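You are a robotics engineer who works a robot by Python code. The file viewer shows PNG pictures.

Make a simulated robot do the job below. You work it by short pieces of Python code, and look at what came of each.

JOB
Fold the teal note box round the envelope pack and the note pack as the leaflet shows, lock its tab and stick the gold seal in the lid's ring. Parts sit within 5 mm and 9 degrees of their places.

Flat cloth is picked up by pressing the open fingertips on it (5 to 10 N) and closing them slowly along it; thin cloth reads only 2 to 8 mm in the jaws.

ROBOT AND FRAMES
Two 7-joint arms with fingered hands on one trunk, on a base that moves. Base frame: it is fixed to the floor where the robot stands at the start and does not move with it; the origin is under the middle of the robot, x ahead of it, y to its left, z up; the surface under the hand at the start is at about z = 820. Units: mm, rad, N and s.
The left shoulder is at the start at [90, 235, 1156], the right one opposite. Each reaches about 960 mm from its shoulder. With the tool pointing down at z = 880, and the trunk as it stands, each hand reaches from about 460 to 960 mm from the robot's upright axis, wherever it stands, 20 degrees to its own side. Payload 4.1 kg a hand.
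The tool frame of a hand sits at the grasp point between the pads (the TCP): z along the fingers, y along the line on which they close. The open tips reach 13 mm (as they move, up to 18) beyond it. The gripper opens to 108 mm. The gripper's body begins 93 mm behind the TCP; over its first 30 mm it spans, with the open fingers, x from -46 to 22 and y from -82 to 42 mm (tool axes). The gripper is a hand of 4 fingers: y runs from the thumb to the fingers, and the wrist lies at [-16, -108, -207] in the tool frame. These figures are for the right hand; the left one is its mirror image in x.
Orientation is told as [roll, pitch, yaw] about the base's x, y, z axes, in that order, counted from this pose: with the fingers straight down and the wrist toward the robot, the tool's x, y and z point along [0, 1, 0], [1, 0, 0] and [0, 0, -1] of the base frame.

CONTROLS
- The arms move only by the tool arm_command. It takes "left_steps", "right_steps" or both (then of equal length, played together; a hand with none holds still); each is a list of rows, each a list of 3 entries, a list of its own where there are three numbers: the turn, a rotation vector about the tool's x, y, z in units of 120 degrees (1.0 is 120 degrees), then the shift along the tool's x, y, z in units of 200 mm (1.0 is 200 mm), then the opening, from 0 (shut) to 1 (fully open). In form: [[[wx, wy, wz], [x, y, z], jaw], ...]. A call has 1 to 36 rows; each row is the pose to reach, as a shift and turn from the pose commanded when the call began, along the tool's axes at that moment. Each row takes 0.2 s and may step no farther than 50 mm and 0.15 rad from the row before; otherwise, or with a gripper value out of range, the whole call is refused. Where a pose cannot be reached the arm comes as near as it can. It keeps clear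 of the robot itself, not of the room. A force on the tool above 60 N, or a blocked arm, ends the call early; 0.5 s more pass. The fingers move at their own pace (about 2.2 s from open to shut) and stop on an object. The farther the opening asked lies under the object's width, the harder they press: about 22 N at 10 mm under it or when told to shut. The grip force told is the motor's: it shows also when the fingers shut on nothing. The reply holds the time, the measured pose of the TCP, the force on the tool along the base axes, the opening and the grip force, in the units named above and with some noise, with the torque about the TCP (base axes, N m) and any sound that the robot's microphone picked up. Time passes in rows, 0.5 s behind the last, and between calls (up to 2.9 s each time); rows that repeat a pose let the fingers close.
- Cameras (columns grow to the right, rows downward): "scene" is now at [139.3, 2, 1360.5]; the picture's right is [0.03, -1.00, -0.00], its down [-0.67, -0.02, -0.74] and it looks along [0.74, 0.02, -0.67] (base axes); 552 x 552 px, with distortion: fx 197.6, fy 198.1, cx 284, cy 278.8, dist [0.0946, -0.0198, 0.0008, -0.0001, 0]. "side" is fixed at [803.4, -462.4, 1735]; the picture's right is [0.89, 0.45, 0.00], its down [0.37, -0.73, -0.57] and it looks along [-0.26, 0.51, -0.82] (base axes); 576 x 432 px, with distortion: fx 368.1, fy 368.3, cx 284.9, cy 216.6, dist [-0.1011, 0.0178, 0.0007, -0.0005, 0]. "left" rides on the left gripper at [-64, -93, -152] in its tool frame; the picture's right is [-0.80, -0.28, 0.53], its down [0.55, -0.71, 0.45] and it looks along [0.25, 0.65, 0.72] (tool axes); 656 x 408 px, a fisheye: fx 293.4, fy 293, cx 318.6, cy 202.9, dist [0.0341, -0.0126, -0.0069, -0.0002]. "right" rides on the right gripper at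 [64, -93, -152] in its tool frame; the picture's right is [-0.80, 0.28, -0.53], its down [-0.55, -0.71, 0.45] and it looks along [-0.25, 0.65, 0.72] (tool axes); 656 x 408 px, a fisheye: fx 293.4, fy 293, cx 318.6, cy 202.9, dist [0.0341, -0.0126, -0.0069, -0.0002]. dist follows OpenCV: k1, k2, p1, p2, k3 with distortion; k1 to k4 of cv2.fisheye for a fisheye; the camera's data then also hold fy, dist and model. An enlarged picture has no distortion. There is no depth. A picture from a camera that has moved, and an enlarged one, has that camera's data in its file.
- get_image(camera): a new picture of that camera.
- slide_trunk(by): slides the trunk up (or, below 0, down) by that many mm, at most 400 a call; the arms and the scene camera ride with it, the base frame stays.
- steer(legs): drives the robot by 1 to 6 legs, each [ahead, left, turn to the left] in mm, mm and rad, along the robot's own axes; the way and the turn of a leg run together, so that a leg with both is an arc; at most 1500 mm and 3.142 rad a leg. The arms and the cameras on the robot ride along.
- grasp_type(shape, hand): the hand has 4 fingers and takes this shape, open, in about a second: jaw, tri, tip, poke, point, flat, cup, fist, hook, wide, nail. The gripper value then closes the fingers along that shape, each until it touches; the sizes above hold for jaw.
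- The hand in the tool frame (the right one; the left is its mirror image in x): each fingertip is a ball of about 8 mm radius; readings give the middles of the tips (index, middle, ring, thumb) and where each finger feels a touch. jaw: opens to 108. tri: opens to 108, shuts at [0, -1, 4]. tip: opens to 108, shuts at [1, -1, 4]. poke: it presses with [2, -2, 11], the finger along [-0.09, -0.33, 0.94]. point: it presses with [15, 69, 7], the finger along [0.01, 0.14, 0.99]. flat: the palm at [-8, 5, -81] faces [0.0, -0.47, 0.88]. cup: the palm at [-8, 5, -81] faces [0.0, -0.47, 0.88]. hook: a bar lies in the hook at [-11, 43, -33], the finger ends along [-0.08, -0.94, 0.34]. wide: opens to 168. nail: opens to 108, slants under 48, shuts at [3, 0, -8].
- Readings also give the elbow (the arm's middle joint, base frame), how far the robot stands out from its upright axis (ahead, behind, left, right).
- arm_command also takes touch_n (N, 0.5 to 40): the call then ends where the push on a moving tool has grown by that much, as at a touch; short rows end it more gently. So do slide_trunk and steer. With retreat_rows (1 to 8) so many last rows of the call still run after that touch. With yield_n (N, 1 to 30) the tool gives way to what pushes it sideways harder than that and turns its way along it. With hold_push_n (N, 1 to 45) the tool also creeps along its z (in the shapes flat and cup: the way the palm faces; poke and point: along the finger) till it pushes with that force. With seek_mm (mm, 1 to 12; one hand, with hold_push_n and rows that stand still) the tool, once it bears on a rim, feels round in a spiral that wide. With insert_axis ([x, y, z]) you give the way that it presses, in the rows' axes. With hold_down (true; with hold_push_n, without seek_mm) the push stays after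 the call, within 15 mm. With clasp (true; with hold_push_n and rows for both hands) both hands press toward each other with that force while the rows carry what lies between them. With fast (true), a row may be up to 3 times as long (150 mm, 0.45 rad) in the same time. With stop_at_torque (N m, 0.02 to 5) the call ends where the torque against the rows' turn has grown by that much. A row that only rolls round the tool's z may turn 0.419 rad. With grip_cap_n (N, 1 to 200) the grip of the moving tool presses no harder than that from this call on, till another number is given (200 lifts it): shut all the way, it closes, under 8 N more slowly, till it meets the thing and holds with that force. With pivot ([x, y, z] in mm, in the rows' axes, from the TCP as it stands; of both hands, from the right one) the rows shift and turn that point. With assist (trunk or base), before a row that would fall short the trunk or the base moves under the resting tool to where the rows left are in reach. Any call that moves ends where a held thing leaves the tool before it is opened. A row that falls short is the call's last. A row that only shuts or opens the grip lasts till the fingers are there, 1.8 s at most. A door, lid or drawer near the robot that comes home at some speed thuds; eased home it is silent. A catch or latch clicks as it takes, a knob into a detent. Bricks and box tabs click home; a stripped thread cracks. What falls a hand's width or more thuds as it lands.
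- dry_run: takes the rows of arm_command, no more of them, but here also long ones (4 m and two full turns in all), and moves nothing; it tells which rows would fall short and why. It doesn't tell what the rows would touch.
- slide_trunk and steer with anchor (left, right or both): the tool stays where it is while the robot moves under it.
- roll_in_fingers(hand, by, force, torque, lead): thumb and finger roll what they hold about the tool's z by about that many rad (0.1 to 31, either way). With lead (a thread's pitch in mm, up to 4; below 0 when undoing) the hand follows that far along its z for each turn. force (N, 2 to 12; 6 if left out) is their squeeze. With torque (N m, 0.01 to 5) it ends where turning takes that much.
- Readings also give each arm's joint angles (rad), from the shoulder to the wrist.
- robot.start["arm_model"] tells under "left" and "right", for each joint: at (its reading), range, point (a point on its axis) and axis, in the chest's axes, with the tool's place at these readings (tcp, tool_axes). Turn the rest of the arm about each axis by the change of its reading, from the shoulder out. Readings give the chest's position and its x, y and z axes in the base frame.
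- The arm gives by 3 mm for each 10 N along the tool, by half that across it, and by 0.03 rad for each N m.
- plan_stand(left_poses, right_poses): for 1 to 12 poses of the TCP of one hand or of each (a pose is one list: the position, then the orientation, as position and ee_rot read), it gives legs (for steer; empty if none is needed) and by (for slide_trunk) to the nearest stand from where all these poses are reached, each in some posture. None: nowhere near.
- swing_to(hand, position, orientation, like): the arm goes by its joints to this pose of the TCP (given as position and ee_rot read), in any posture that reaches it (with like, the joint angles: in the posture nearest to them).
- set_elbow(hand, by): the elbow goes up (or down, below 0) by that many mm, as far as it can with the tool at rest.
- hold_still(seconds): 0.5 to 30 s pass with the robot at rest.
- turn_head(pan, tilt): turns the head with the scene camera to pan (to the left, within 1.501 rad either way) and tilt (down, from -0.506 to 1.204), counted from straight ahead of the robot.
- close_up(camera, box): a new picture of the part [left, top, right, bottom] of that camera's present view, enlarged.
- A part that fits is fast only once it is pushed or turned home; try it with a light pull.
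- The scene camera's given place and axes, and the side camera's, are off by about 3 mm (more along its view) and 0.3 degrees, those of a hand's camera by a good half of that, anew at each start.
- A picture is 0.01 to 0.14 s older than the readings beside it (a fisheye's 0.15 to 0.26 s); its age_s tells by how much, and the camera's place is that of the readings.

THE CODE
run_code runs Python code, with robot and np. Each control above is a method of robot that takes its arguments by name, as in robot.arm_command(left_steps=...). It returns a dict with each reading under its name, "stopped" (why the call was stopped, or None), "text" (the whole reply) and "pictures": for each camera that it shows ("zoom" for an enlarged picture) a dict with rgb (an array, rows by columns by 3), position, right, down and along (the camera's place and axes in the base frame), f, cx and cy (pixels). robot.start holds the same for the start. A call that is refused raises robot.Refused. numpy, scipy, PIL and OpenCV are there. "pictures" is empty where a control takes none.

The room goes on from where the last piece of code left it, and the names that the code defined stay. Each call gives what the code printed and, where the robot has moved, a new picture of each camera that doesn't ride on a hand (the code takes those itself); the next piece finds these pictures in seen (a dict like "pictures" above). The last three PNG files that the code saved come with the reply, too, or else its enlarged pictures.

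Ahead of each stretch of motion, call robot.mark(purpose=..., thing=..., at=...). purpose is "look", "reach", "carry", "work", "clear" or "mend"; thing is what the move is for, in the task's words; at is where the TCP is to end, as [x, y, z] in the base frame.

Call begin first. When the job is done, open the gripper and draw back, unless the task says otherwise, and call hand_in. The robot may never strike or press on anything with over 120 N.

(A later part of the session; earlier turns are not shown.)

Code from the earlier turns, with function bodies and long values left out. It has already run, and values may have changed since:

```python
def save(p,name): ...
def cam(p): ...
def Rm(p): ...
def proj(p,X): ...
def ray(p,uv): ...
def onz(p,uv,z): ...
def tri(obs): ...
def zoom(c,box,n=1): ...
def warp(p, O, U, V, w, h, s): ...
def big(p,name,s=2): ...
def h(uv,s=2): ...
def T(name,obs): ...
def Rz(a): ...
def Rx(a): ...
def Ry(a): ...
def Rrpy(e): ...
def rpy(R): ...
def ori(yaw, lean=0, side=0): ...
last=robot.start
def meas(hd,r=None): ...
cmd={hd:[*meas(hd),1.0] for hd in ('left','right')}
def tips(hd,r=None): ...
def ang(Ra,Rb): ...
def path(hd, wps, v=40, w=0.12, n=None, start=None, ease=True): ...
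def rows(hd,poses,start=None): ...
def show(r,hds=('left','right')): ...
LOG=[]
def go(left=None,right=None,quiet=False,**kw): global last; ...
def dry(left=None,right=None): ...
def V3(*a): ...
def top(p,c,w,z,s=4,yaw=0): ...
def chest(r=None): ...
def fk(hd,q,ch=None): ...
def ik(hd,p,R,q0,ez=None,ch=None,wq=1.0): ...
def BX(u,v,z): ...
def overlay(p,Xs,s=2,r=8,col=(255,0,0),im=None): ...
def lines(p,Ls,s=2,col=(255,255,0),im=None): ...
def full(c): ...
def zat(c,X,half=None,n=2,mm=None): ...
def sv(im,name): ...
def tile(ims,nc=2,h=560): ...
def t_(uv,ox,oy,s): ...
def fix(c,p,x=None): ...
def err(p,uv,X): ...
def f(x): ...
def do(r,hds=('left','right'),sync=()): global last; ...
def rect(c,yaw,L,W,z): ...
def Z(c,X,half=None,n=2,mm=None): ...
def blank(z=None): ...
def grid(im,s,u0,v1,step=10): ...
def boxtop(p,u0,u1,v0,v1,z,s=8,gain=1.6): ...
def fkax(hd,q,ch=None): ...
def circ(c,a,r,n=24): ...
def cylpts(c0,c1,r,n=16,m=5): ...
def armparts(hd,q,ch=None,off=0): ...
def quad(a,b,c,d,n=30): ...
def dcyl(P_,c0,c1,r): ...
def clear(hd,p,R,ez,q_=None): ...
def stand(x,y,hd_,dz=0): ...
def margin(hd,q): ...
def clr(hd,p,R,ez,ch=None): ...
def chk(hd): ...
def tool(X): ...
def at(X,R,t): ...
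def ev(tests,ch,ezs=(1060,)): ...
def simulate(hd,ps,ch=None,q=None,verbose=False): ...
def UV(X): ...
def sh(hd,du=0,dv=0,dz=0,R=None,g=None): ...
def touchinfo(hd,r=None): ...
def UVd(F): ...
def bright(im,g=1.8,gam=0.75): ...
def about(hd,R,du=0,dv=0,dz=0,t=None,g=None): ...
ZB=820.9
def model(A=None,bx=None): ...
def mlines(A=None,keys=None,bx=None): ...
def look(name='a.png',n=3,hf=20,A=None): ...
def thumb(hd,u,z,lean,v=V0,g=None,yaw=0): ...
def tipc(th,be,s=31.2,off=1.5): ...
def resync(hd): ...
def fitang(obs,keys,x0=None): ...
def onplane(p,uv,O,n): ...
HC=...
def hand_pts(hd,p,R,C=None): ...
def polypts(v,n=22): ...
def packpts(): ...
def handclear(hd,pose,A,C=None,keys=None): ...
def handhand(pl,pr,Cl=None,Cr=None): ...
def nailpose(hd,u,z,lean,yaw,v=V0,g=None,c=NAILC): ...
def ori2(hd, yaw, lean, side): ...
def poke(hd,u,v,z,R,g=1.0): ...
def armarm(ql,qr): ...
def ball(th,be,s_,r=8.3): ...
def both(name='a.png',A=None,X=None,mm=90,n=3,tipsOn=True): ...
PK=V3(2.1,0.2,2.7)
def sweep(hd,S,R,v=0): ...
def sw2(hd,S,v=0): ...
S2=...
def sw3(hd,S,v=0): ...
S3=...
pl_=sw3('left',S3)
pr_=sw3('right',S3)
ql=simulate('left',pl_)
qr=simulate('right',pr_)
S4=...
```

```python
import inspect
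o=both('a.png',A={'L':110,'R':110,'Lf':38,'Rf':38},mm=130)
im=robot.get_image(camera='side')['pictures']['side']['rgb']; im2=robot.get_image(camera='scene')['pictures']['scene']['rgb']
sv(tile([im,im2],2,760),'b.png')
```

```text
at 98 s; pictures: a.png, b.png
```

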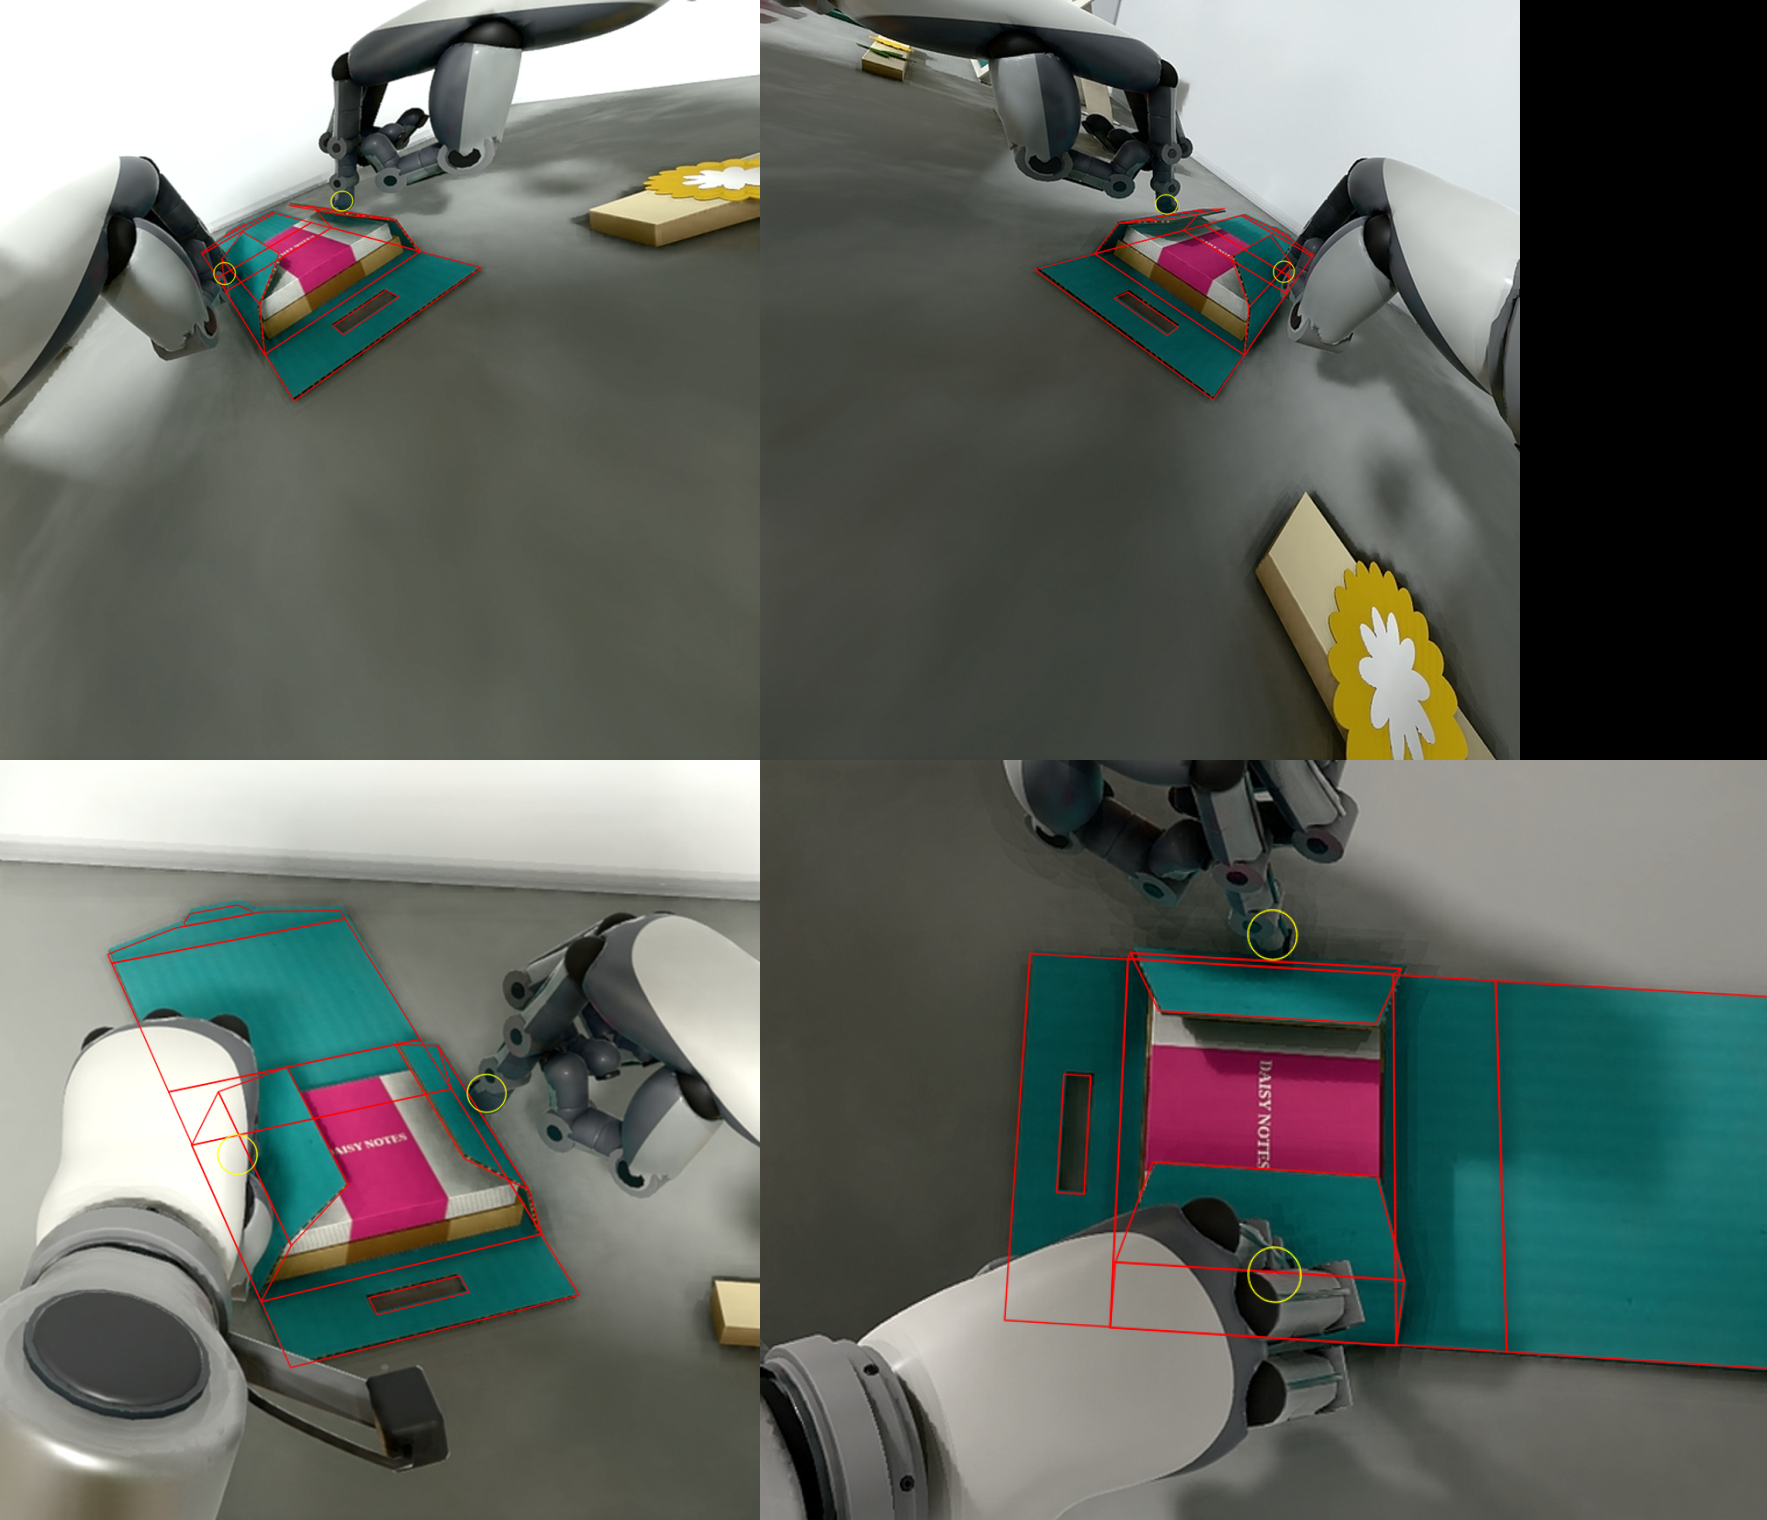

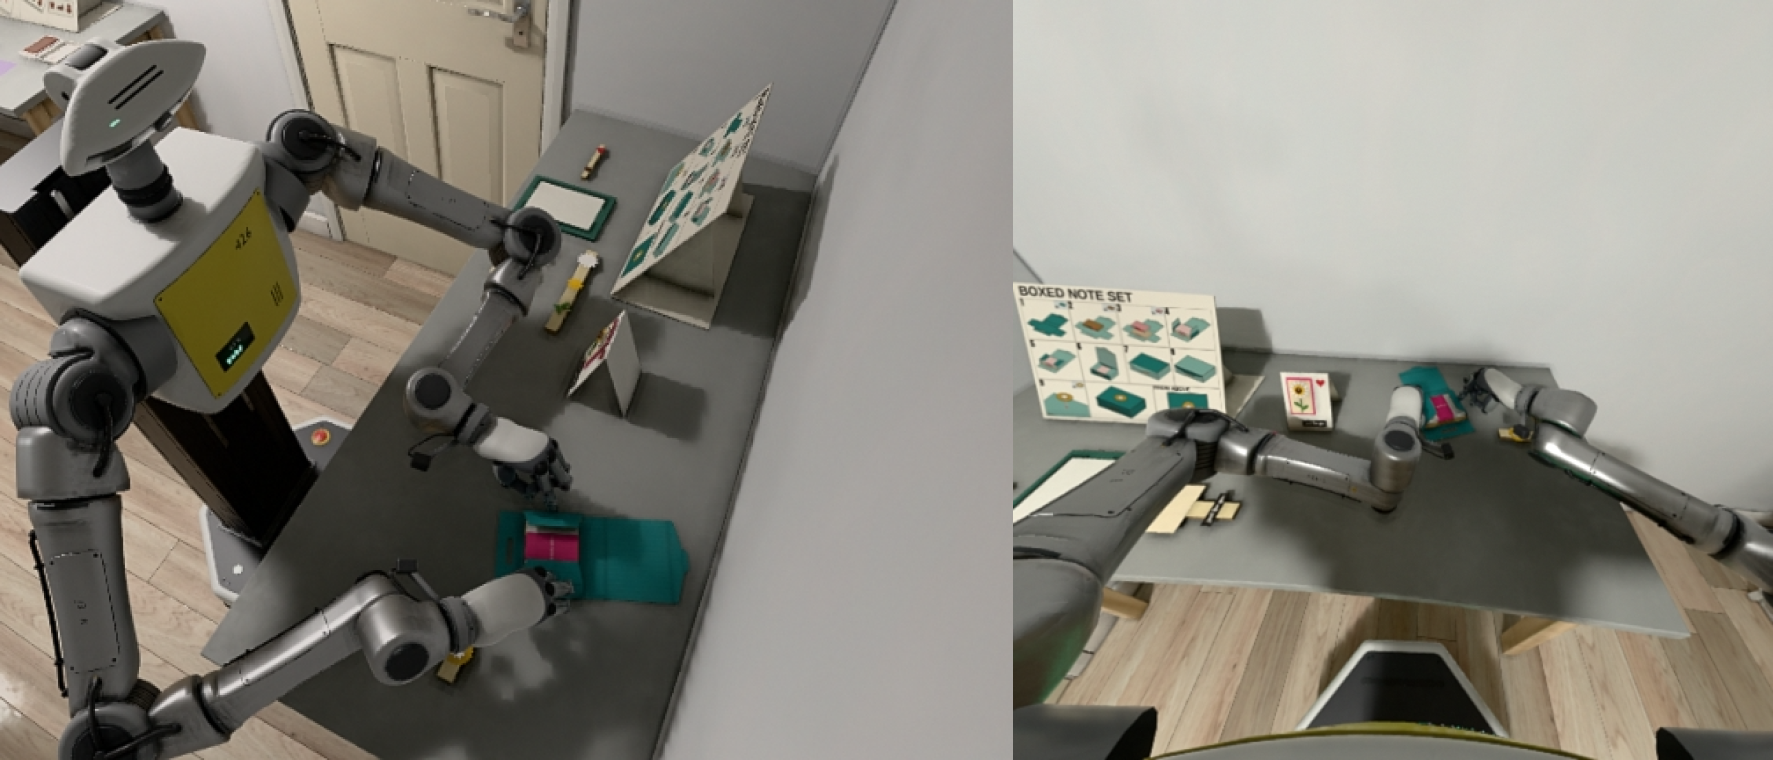

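```python
print(HC)
for i,r in enumerate(LOG):
    if i<len(LOG)-42: continue
    try:
        s='%d t%.1f %s '%(i,r['time_s'],r['left_shape'][:4] if 'left_shape' in r else '')
        for hd in ('left','right'):
            T=UV(tips(hd,r)); k=0 if r[hd+'_shape']=='poke' else 3
            s+=' | %s F%s'%((T[k]-[0,0,ZB]).round(1).tolist(),UVd(r.get(hd+'_mean force',r[hd+'_ft_force'])).round(1).tolist())
        print(s, r.get('left_touch'), (r['stopped'] or '')[:20])
    except Exception as e: print(i,e)
print(last['text'])
```

```text
{'idx': ((1.5, 16.2, -7.2), 8.7), 'iDIP': ((4, 32.4, -16.2), 9), 'iPIP': ((6, 45, -41), 10), 'mDIP': ((-10, 8, -31), 9), 'mPIP': ((-12, 36, -32), 10), 'mtip': ((-9.5, -4.5, -51), 8.3), 'rPIP': ((-32, 28, -42), 10), 'rDIP': ((-29, 3, -40), 9), 'tIP': ((-3, -38, -19), 9), 'iMCP': ((9, 30, -86), 12)}
0 t0.9 jaw  | [-360.5, -12.5, 222.2] F[-0.4, 1.3, 0.0] | [30.5, -245.3, 264.9] F[0.5, -0.3, -0.2] None 
1 t6.1 jaw  | [-360.5, -10.6, 222.2] F[-0.8, 0.1, 0.2] | [-94.7, -157.8, 101.4] F[1.0, 0.2, -0.1] None 
2 t7.4 jaw  | [-360.4, -10.6, 222.2] F[-0.4, -0.1, 1.0] | [-100.1, -154.8, 34.4] F[0.1, -0.0, -0.2] None 
3 t9.1 jaw  | [-360.4, -10.5, 222.1] F[-0.3, -0.1, 0.3] | [-102.8, -157.7, 10.6] F[0.7, 0.0, 0.3] None 
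4 t10.8 jaw  | [-360.5, -10.6, 222.2] F[0.1, -0.0, 0.1] | [-112.1, -157.8, 11.0] F[-0.1, -0.0, 0.1] None 
5 t14.8 jaw  | [-360.5, -10.6, 222.2] F[0.7, -0.2, -0.1] | [4.1, -43.1, 21.6] F[0.0, 0.8, -0.6] None 
6 t16.7 jaw  | [-360.4, -10.6, 222.1] F[-0.5, 0.0, -0.8] | [3.9, -42.7, 12.0] F[0.3, 0.6, 0.4] None stopped in row 4 (ri
7 t21.1 jaw  | [-360.3, -11.2, 221.9] F[-0.2, 0.4, -0.1] | [229.9, -126.6, 84.9] F[-0.6, 0.4, -0.7] None 
8 t22.0 tri  | [-360.3, -11.1, 221.8] F[0.6, 0.1, -0.1] | [230.5, -125.7, 84.3] F[0.1, -0.7, -0.2] None 
9 t23.7 tri  | [-360.3, -11.1, 221.9] F[-0.5, 0.1, 0.8] | [230.5, -125.6, 84.1] F[0.1, -0.3, 0.6] None 
10 t27.2 tri  | [-372.0, 213.0, 92.9] F[-0.0, -0.8, -0.1] | [230.5, -125.7, 84.3] F[0.4, -0.7, -0.9] None 
11 t28.2 tri  | [-373.0, 214.1, 93.5] F[-0.5, -0.4, 0.3] | [230.9, -125.9, 84.1] F[-0.1, 0.5, 0.0] None 
12 t29.7 tri  | [-370.0, 215.9, 26.6] F[0.1, 0.2, 0.1] | [230.5, -125.7, 84.3] F[-0.2, -1.0, 0.5] None 
13 t30.7 tri  | [-369.2, 216.2, 13.5] F[0.3, 0.1, -0.4] | [230.6, -125.6, 84.2] F[0.5, -0.1, -0.3] None 
14 t32.4 tri  | [-367.7, 224.0, 12.2] F[0.1, -0.1, 0.1] | [230.5, -125.7, 84.3] F[-0.0, 0.2, 0.1] [[-9.4, 36.6, 4.3], [8.5, 37.4, 3.7], None, [4.8, -36.8, 2.6]] 
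15 t37.4 tri  | [-9.3, -43.4, 35.3] F[0.9, -0.2, -0.7] | [230.8, -125.8, 84.1] F[0.2, 0.1, 0.9] [[-8.6, 36.3, 5.5], [9.0, 37.2, 4.2], None, [5.5, -37.3, 2.3]] 
16 t39.0 tri  | [-9.2, -44.0, 25.3] F[-0.2, -0.4, 0.5] | [230.8, -125.8, 84.1] F[-0.7, -0.6, 0.1] [[-9.2, 36.1, 4.9], [8.8, 36.5, 2.9], None, [5.4, -36.6, 3.6]] stopped in row 5 (le
17 t40.0 tri  | [-9.2, -44.0, 25.3] F[0.1, -0.8, 0.5] | [230.9, -125.8, 84.2] F[-0.6, 0.4, -1.0] [[-9.6, 36.4, 5.1], [9.2, 36.5, 4.3], None, [4.8, -37.4, 2.5]] 
18 t42.2 tri  | [-9.2, -44.0, 25.3] F[0.0, -0.0, 0.5] | [221.0, -100.2, 103.2] F[0.1, -0.0, -0.0] [[-8.6, 36.4, 5.3], [8.9, 37.6, 4.0], None, [4.0, -37.9, 3.6]] 
19 t47.3 tri  | [-177.1, -11.1, 51.1] F[-0.3, 0.1, 0.3] | [221.1, -100.3, 103.1] F[-0.7, 0.6, 0.4] None 
20 t48.2 nail  | [-177.2, -11.1, 51.1] F[0.4, -0.4, 0.0] | [221.0, -100.2, 103.2] F[0.0, -0.2, 0.0] None 
21 t52.0 nail  | [-177.6, -11.6, 50.0] F[-0.5, -0.6, 0.2] | [220.9, -103.0, 104.8] F[0.1, 0.0, 0.0] None 
22 t56.6 nail  | [-137.1, -20.6, 17.5] F[0.6, 0.1, 0.4] | [136.8, -19.9, 17.4] F[-0.7, 0.2, 0.4] None 
23 t59.0 nail  | [-135.7, -23.0, 8.3] F[0.8, 0.5, -0.2] | [137.0, -18.7, 7.4] F[0.6, -0.9, 1.0] None stopped in row 9 (ri
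24 t60.8 nail  | [-138.4, -19.9, 8.6] F[0.2, 0.3, 1.7] | [137.5, -20.2, 8.5] F[-0.2, 0.4, 2.3] [[-6.4, 13.2, 1.6], None, None, None] 
25 t62.7 nail  | [-132.8, -21.1, 7.3] F[-1.8, 0.4, 2.3] | [133.1, -18.9, 7.6] F[1.9, 0.1, 1.4] [None, None, None, [-1.0, -13.4, -0.7]] 
26 t64.3 nail  | [-131.8, -20.2, 8.8] F[-5.0, 0.2, 2.6] | [134.3, -19.3, 6.0] F[3.2, 0.9, 0.3] [None, None, None, [0.5, -12.9, -0.4]] stopped in row 5 (le
27 t66.2 nail  | [-122.5, -20.2, 33.3] F[0.4, -0.4, 0.8] | [123.2, -19.9, 33.4] F[0.7, 0.4, -0.2] None 
28 t68.2 nail  | [-133.3, -21.0, 7.0] F[-0.6, 0.8, 0.8] | [133.1, -21.3, 7.6] F[1.2, 1.0, 0.7] [None, None, None, [-2.0, -13.9, -4.3]] 
29 t70.3 nail  | [-103.9, -21.0, 46.4] F[-1.4, 0.2, 0.4] | [103.2, -20.5, 45.7] F[0.9, 0.5, -0.1] [None, None, None, [-1.3, -7.4, -7.5]] 
30 t71.8 nail  | [-122.4, -22.8, 18.6] F[-0.1, -0.2, -0.7] | [120.4, -19.8, 17.3] F[-0.2, -0.0, 0.1] None 
31 t75.2 nail  | [-64.7, -19.7, 48.6] F[-0.6, 0.6, 0.4] | [64.1, -21.6, 50.8] F[-0.2, -0.2, 0.3] [None, None, None, [-5.9, -12.5, 1.1]] 
32 t77.3 nail  | [-49.2, -23.5, 45.3] F[-1.7, -0.1, 0.3] | [53.0, -23.7, 44.3] F[1.5, 0.4, 1.9] [None, None, None, [-6.1, -13.4, -1.6]] stopped in row 6 (ri
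33 t79.6 nail  | [-53.5, -22.2, 38.1] F[0.2, -0.3, 1.4] | [77.0, -22.2, 66.2] F[-0.2, 0.4, -0.7] [[-6.0, 12.7, 1.2], None, None, [-6.2, -12.1, 0.6]] 
34 t82.6 nail  | [-86.2, -23.5, 91.4] F[-1.2, -0.1, 0.9] | [95.5, -22.9, 90.9] F[-0.1, -0.7, 0.6] None 
35 t84.2 poke  | [-78.5, 3.5, 89.0] F[-0.4, -0.2, -0.5] | [95.5, -22.9, 91.0] F[-0.6, -0.8, -0.5] None 
36 t85.8 poke  | [-79.7, -3.3, 88.5] F[-0.2, 0.2, 0.2] | [87.6, -0.7, 86.9] F[-0.1, 0.6, -0.3] None 
37 t87.1 poke  | [-91.6, -0.6, 55.4] F[0.7, 0.4, 0.1] | [98.9, -0.7, 51.1] F[-0.3, -0.6, -0.6] None 
38 t90.0 poke  | [-42.4, 0.2, 52.2] F[-0.1, -0.3, -0.6] | [38.7, -0.2, 51.9] F[0.0, -0.1, 0.9] None 
39 t92.5 poke  | [-60.1, -0.6, 38.4] F[-0.2, 0.3, 0.4] | [61.4, -1.7, 36.7] F[-0.1, 0.2, 0.4] [[-4.4, 2.4, 11.4], None, None, None] 
40 t95.8 poke  | [-26.1, 1.9, 39.4] F[-0.3, -0.1, 1.1] | [27.8, 1.5, 40.3] F[0.3, -0.7, -0.6] [[-2.4, -2.5, 9.9], None, None, None] 
41 t97.9 poke  | [-57.6, 1.8, 36.7] F[-0.8, 0.4, 4.4] | [54.4, 4.1, 38.1] F[0.4, 0.5, 1.9] [[-5.3, 4.0, 11.9], None, None, None] 
time_s: 97.9
left_position: [696.3, -84.8, 858.8]
left_ee_rot: [-0.232, -0.601, 0.171]
left_ft_force: [0.0, 0.9, 4.4]
left_torque: [-0.01, -0.02, -0.01]
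left_opening: 0.0
left_grip_force: 0.0
left_shape: poke
left_fingertips: [[-1.5, 1.0, 2.5], [9.7, -4.8, -51.2], [26.5, -8.2, -60.3], [-6.5, -4.2, -43.8]]
left_touch: [[-5.3, 4.0, 11.9], -, -, -]
left_joint angles: [1.002, 0.545, -1.553, 2.039, -0.295, -1.59, 1.948]
left_elbow: [472.3, 279.6, 968.2]
right_position: [743.5, -193.5, 860.6]
right_ee_rot: [0.229, -0.599, 0.642]
right_ft_force: [0.6, -0.2, 1.9]
right_torque: [0.02, -0.01, -0.01]
right_opening: 0.0
right_grip_force: 0.0
right_shape: poke
right_fingertips: [[2.2, 2.6, 4.3], [-10.4, -4.1, -50.0], [-27.0, -6.8, -59.9], [6.2, -2.6, -45.0]]
right_touch: [[5.3, 5.2, 11.6], -, -, -]
right_joint angles: [0.447, 0.915, -0.744, 2.044, 0.485, -0.424, 0.705]
right_elbow: [378.0, -603.7, 928.4]
left joints allow a turn about the tool's z of: [4.538, -1.222]
right joints allow a turn about the tool's z of: [1.92, -5.236]
trunk travel left (down, up): [-646.0, 294.0]
robot x, y, heading: [90.9, -114.4, 0.082]
stands out: [681.0, 289.0, 423.0, 599.0]
chest position: [97.8, -110.7, 1138.7]
chest axes: [[0.9963, 0.0854, -0.0033], [-0.0853, 0.9964, 0.0009], [0.0034, -0.0006, 1.0]]
head pan, tilt: [0.031, 0.73]
at 98 s; pictures: none, as the robot has not moved
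```

```python
RP={hd:ori2(hd,21,35,11) for hd in ('left','right')}
def pk(hd,u,v,z,R=None):
    sg=1 if hd=='right' else -1
    return poke(hd,sg*u,v,z,RP[hd] if R is None else R)
for hd in ('left','right'):
    p,R,g=cmd[hd]; print(hd,'cmd ball',UV(p+R@(PK*V3(1 if hd=='right' else -1,1,1)))-[0,0,ZB], 'meas',UV(tips(hd)[0])-[0,0,ZB])
P={hd:path(hd,[pk(hd,52,1,40.5),pk(hd,38,0,41),pk(hd,29,0,39.5),pk(hd,27,0,36.8)],v=5,n=11) for hd in ('left','right')}
robot.mark(purpose='work',thing='dust flaps',at=P['right'][-1][0].round().tolist())
r=go(left=P['left']+P['left'][-1:]*2,right=P['right']+P['right'][-1:]*2)
touchinfo('left');touchinfo('right')
o=both('a.png',A={'L':104,'R':104,'Lf':83,'Rf':83},X=BX(0,-20,845),mm=75)
```

```text
left cmd ball [[-56.4  -0.   36.3]] meas [[-57.6   1.8  36.7]]
right cmd ball [[56.4  0.  36.3]] meas [[54.4  4.1 38.1]]
t 101.0 stopped: None
left p [709.1, -112.7, 859.2] rpy [-13.2 -34.5   9.8] F [-0.8, -0.8, 1.1] open 0.0 grip 0.0 elb [481.2, 252.0, 969.3]
   tips [[-2.7, 0.0, 3.2], [9.7, -4.8, -51.2], [26.5, -8.2, -60.3], [-6.5, -4.2, -43.8]] err [ 1.8  0.2 -0.2] 0.27 q [1.026, 0.473, -1.545, 1.965, -0.269, -1.588, 1.943]
right p [731.3, -167.5, 859.5] rpy [ 13.1 -34.3  36.8] F [-0.3, 0.5, 1.1] open 0.0 grip 0.0 elb [378.6, -586.0, 912.0]
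   tips [[1.8, -0.3, 2.2], [-10.4, -4.1, -50.0], [-27.0, -6.8, -59.9], [6.2, -2.6, -45.0]] err [0.4 0.4 0.1] 0.2 q [0.435, 0.843, -0.742, 2.07, 0.415, -0.497, 0.721]
  > left_mean force: [0.06, 0.22, 1.3]
  > left_touch: [[-0.6, -3.9, 7.9], -, -, -]
  > right_mean force: [1.09, -0.06, 0.83]
  > right_touch: [[0.5, -4.2, 8.4], -, -, -]
  > left joints allow a turn about the tool's z of: [4.363, -1.222]
  > right joints allow a turn about the tool's z of: [0.698, -5.236]
left tips uv [[-25.8, 1.6, 857.1], [-39.6, -25.8, 893.2]] touch [[-0.6, -3.9, 7.9], None, None, None] F(u,v,z) [-0.18  0.14  1.3 ]
right tips uv [[27.4, -0.0, 857.9], [40.3, -26.1, 895.4]] touch [[0.5, -4.2, 8.4], None, None, None] F(u,v,z) [0.49 0.98 0.83]
at 101 s; pictures: scene, side, a.png
```

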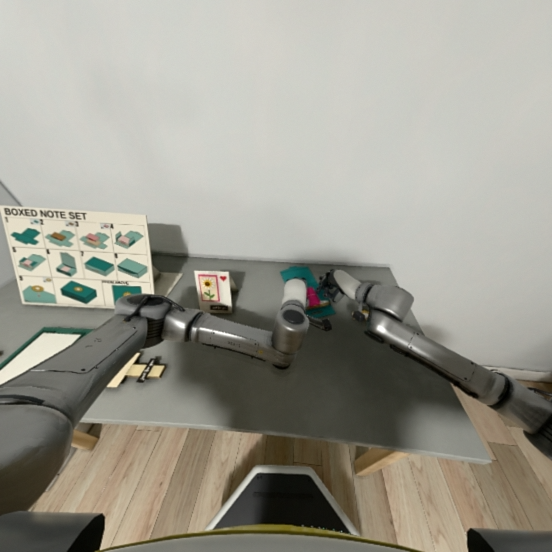

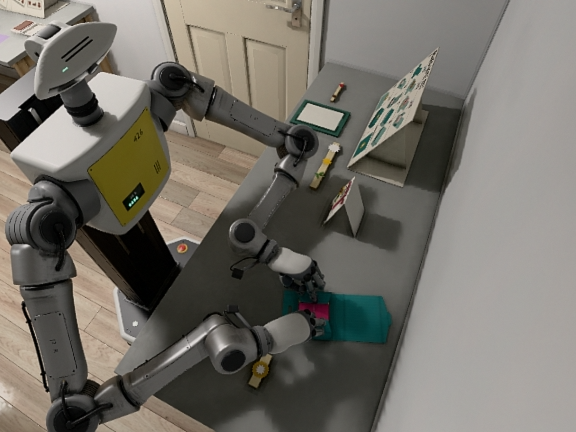

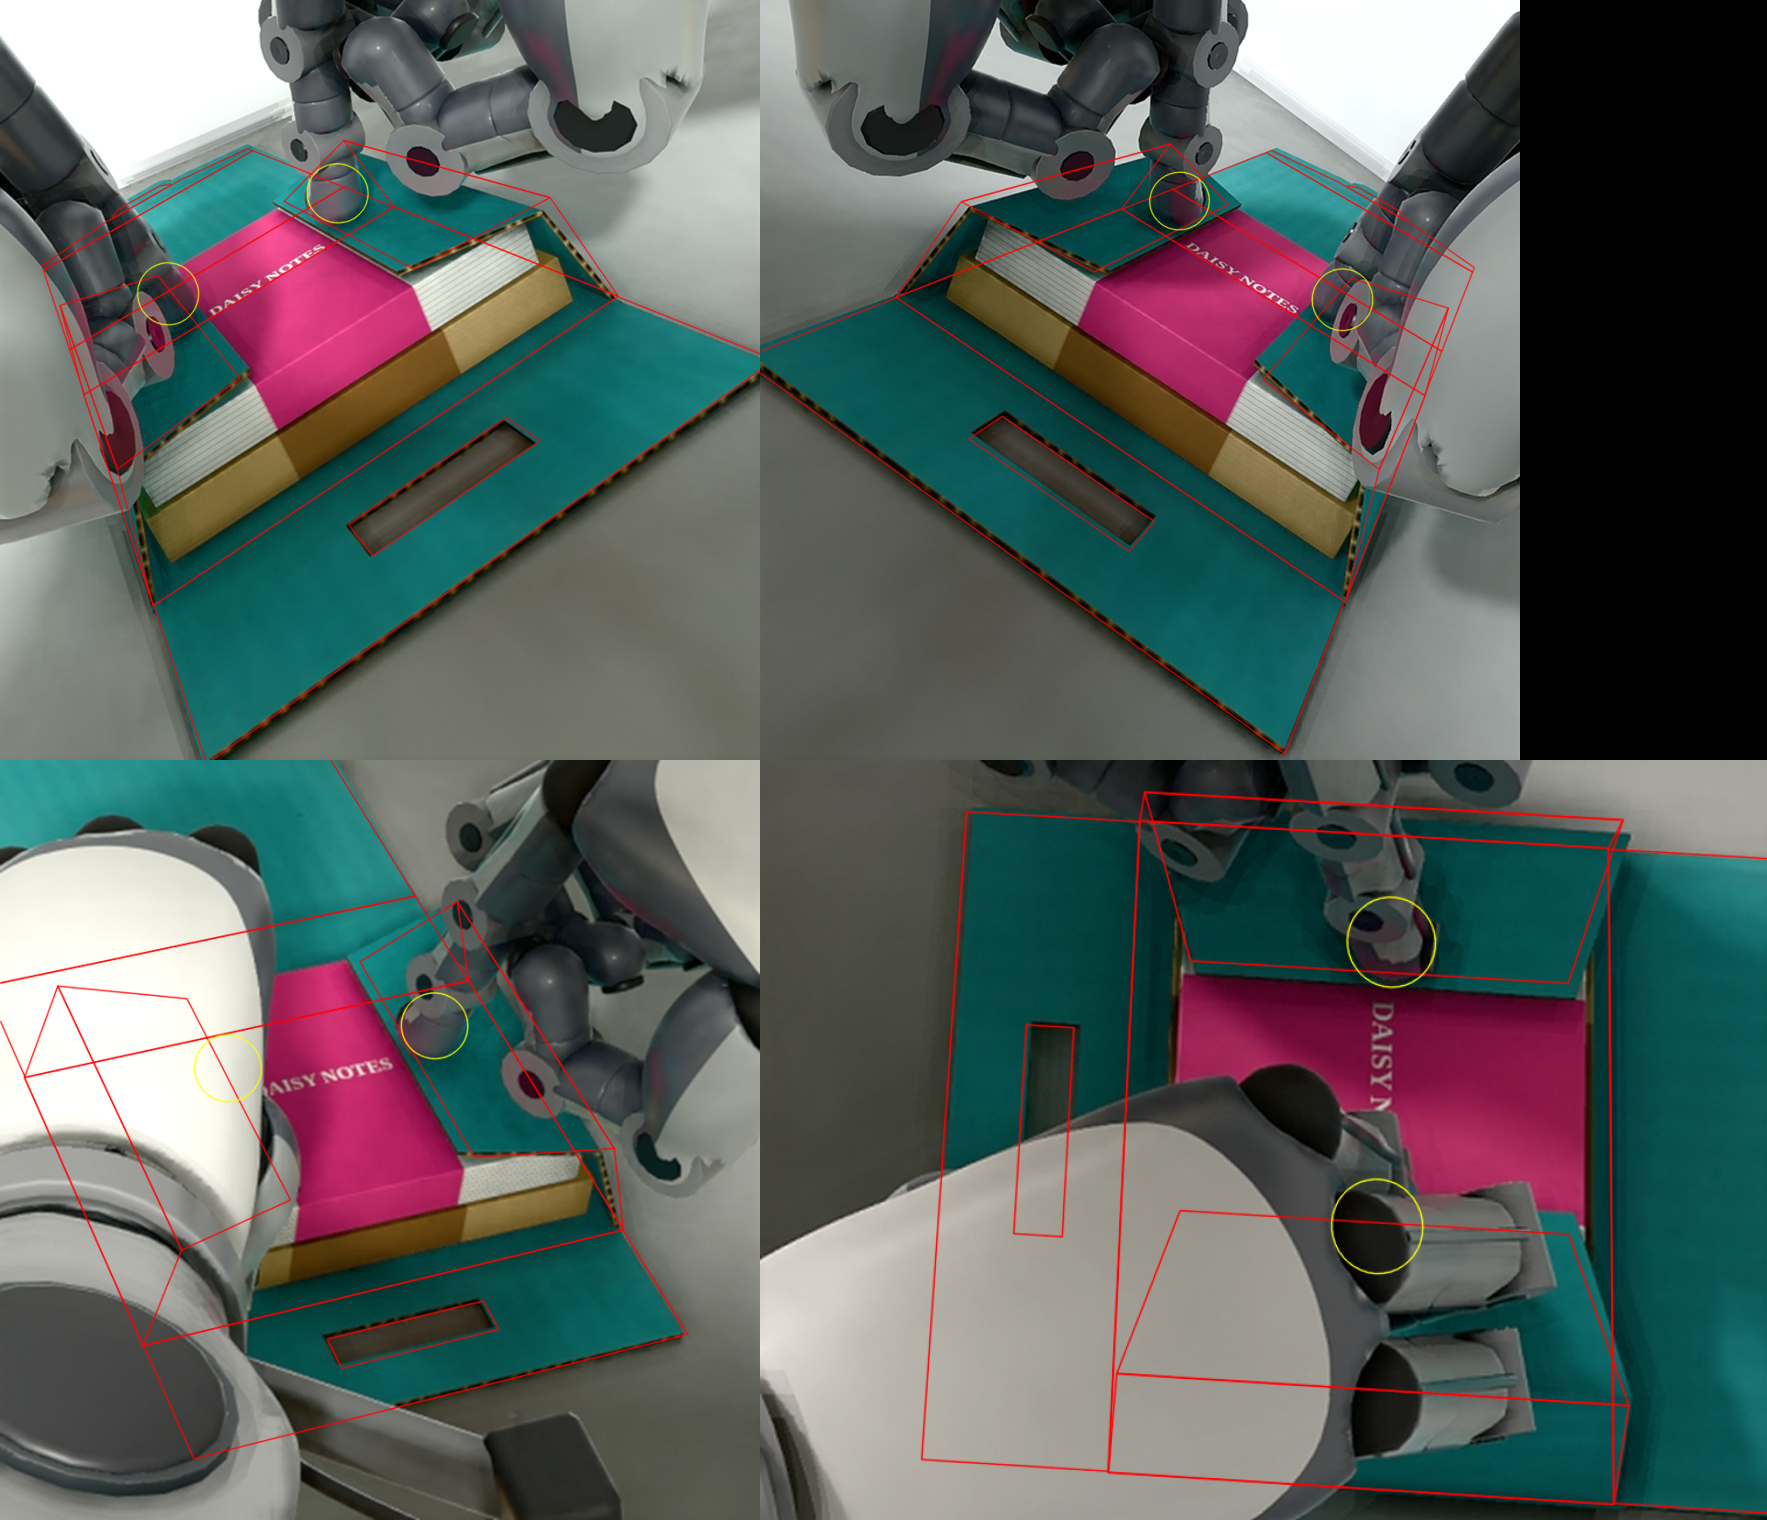

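```python
P={hd:path(hd,[pk(hd,34,0,36.4)],n=5) for hd in ('left','right')}
robot.mark(purpose='work',thing='dust flaps',at=P['right'][-1][0].round().tolist())
r=go(left=P['left'],right=P['right'])
touchinfo('left');touchinfo('right')
o=both('a.png',A={'L':100,'R':100,'Lf':86,'Rf':86},X=BX(0,-20,845),mm=75)
```

```text
t 102.8 stopped: None
left p [704.9, -106.4, 858.9] rpy [-13.2 -34.5   9.7] F [0.4, 0.2, 2.2] open 0.0 grip 0.0 elb [475.5, 258.2, 970.1]
   tips [[-1.8, -0.2, 3.8], [9.7, -4.8, -51.2], [26.5, -8.2, -60.3], [-6.5, -4.2, -43.8]] err [ 0.4  0.1 -0.1] 0.28 q [1.018, 0.487, -1.545, 1.977, -0.278, -1.588, 1.943]
right p [732.5, -173.5, 859.3] rpy [ 13.1 -34.3  36.8] F [-0.4, 0.7, 0.2] open 0.0 grip 0.1 elb [374.9, -591.3, 913.8]
   tips [[2.9, -2.1, 1.8], [-10.4, -4.1, -50.0], [-27.0, -6.8, -59.9], [6.0, -3.5, -43.7]] err [-1.1  0.8  0.3] 0.2 q [0.433, 0.859, -0.74, 2.066, 0.429, -0.482, 0.717]
  > left_touch: [[-0.8, -3.3, 7.5], -, -, -]
  > right_touch: [[1.3, -5.5, 6.8], -, -, -]
  > left joints allow a turn about the tool's z of: [4.538, -1.222]
  > right joints allow a turn about the tool's z of: [0.873, -5.236]
left tips uv [[-33.9, 0.7, 856.1], [-47.1, -27.1, 892.9]] touch [[-0.8, -3.3, 7.5], None, None, None] F(u,v,z) [-0.03  0.45  2.2 ]
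right tips uv [[32.8, -3.3, 857.2], [46.2, -27.4, 893.6]] touch [[1.3, -5.5, 6.8], None, None, None] F(u,v,z) [-0.8  -0.09  0.2 ]
at 103 s; pictures: scene, side, a.png
```

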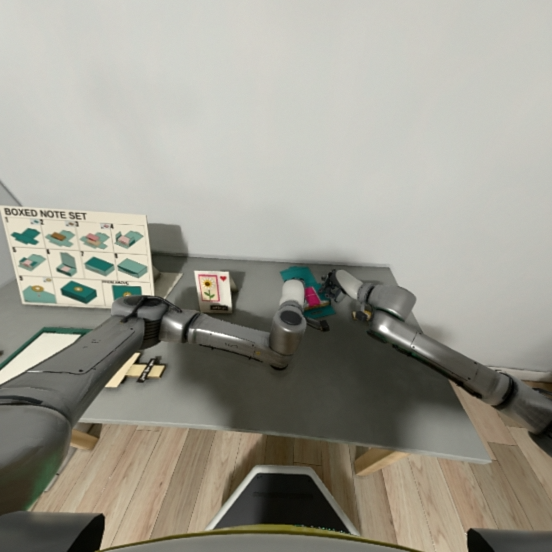

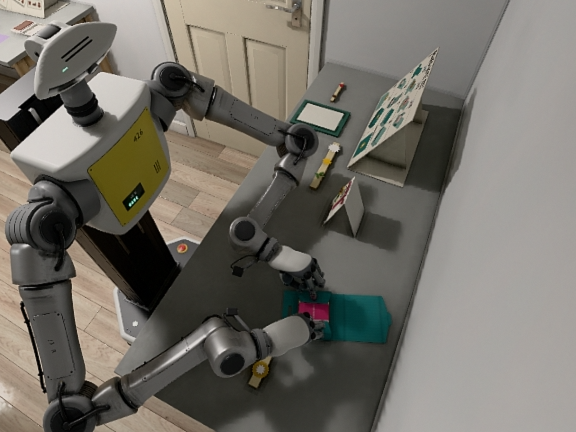

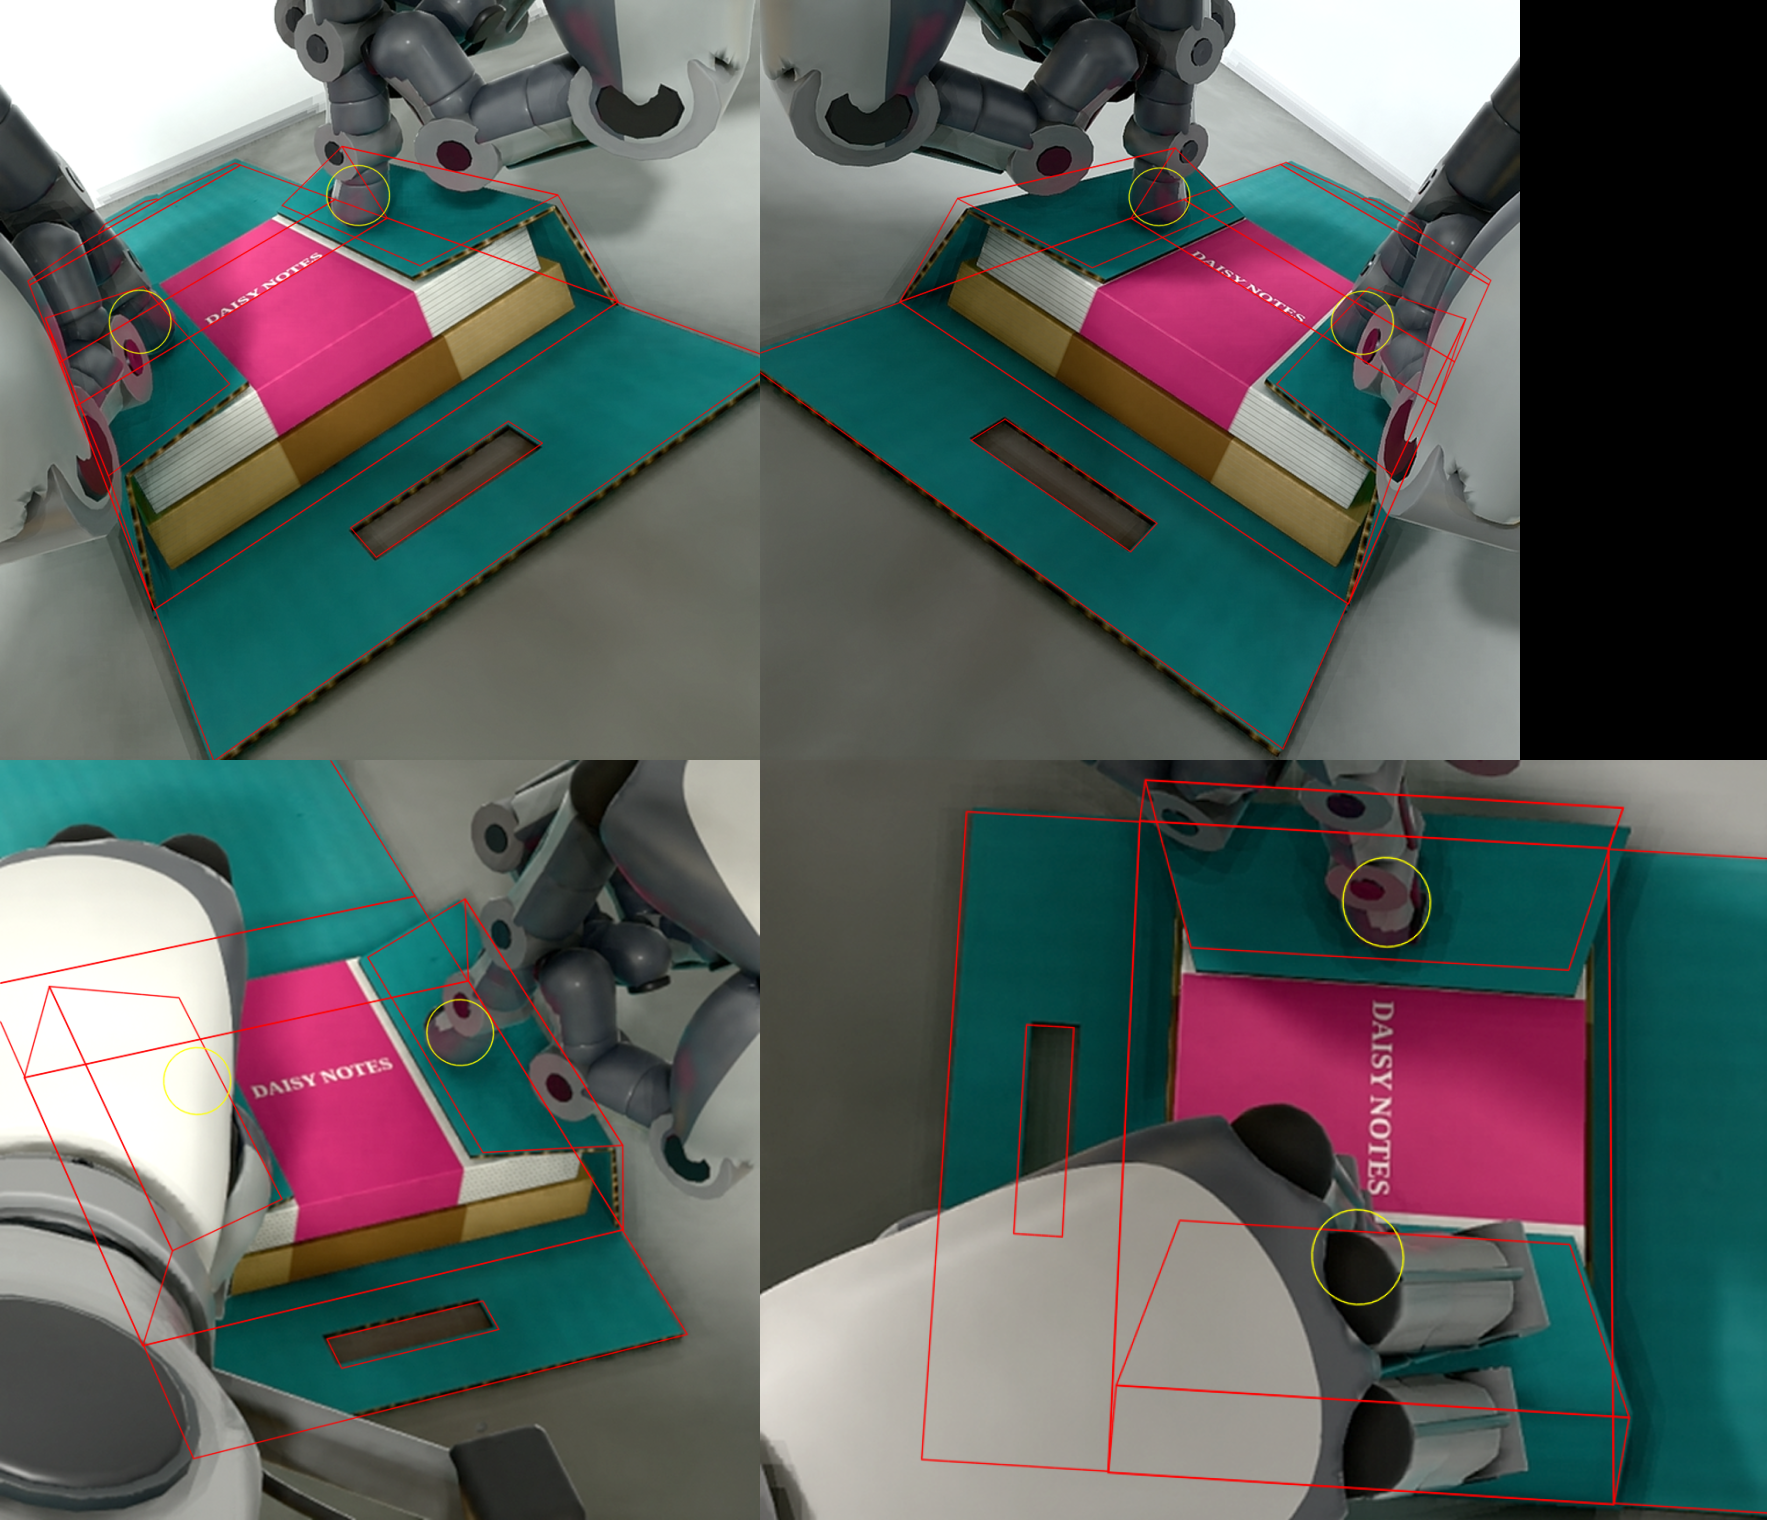

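```python
PL=path('left',[pk('left',29,0,39.2),pk('left',25,0,39.0)],n=4)
PR=path('right',[pk('right',30,0,38.2),pk('right',26,0,38.2)],n=4)
PL+=path('left',[pk('left',36,0,38.6)],n=6,start=PL[-1])
PR+=path('right',[pk('right',37,0,37.9)],n=6,start=PR[-1])
robot.mark(purpose='work',thing='dust flaps',at=PR[-1][0].round().tolist())
r=go(left=PL,right=PR)
touchinfo('left');touchinfo('right')
o=both('a.png',A={'L':95,'R':95,'Lf':90,'Rf':90},X=BX(0,-20,845),mm=75)
```

```text
t 105.3 stopped: None
left p [705.1, -104.8, 859.3] rpy [-13.1 -34.4   9.7] F [-0.5, 0.2, 0.9] open 0.0 grip 0.1 elb [475.8, 258.4, 968.7]
   tips [[-1.6, 4.5, 5.3], [9.7, -4.8, -51.2], [26.5, -8.2, -60.3], [-6.5, -4.2, -43.8]] err [ 1.4 -0.2 -1.9] 0.26 q [1.011, 0.492, -1.536, 1.988, -0.281, -1.588, 1.932]
right p [734.6, -176.1, 860.9] rpy [ 13.1 -34.2  36.8] F [0.0, -0.1, 1.5] open 0.0 grip 0.0 elb [378.8, -591.7, 918.1]
   tips [[2.0, 0.2, 3.3], [-10.4, -4.1, -50.0], [-27.0, -6.8, -59.9], [6.4, -3.3, -45.0]] err [-0.2  1.   0.4] 0.2 q [0.438, 0.864, -0.74, 2.066, 0.438, -0.478, 0.716]
  > left_touch: [[-0.8, 0.8, 10.0], -, -, -]
  > right_touch: [[0.3, -4.0, 7.7], -, -, -]
  > left joints allow a turn about the tool's z of: [4.538, -1.222]
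  > right joints allow a turn about the tool's z of: [1.047, -5.236]
left tips uv [[-34.0, 6.1, 857.9], [-48.3, -26.3, 893.4]] touch [[-0.8, 0.8, 10.0], None, None, None] F(u,v,z) [-0.38 -0.38  0.9 ]
right tips uv [[35.9, 0.5, 858.7], [49.4, -27.0, 896.5]] touch [[0.3, -4.0, 7.7], None, None, None] F(u,v,z) [ 0.09 -0.04  1.5 ]
at 105 s; pictures: scene, side, a.png
```

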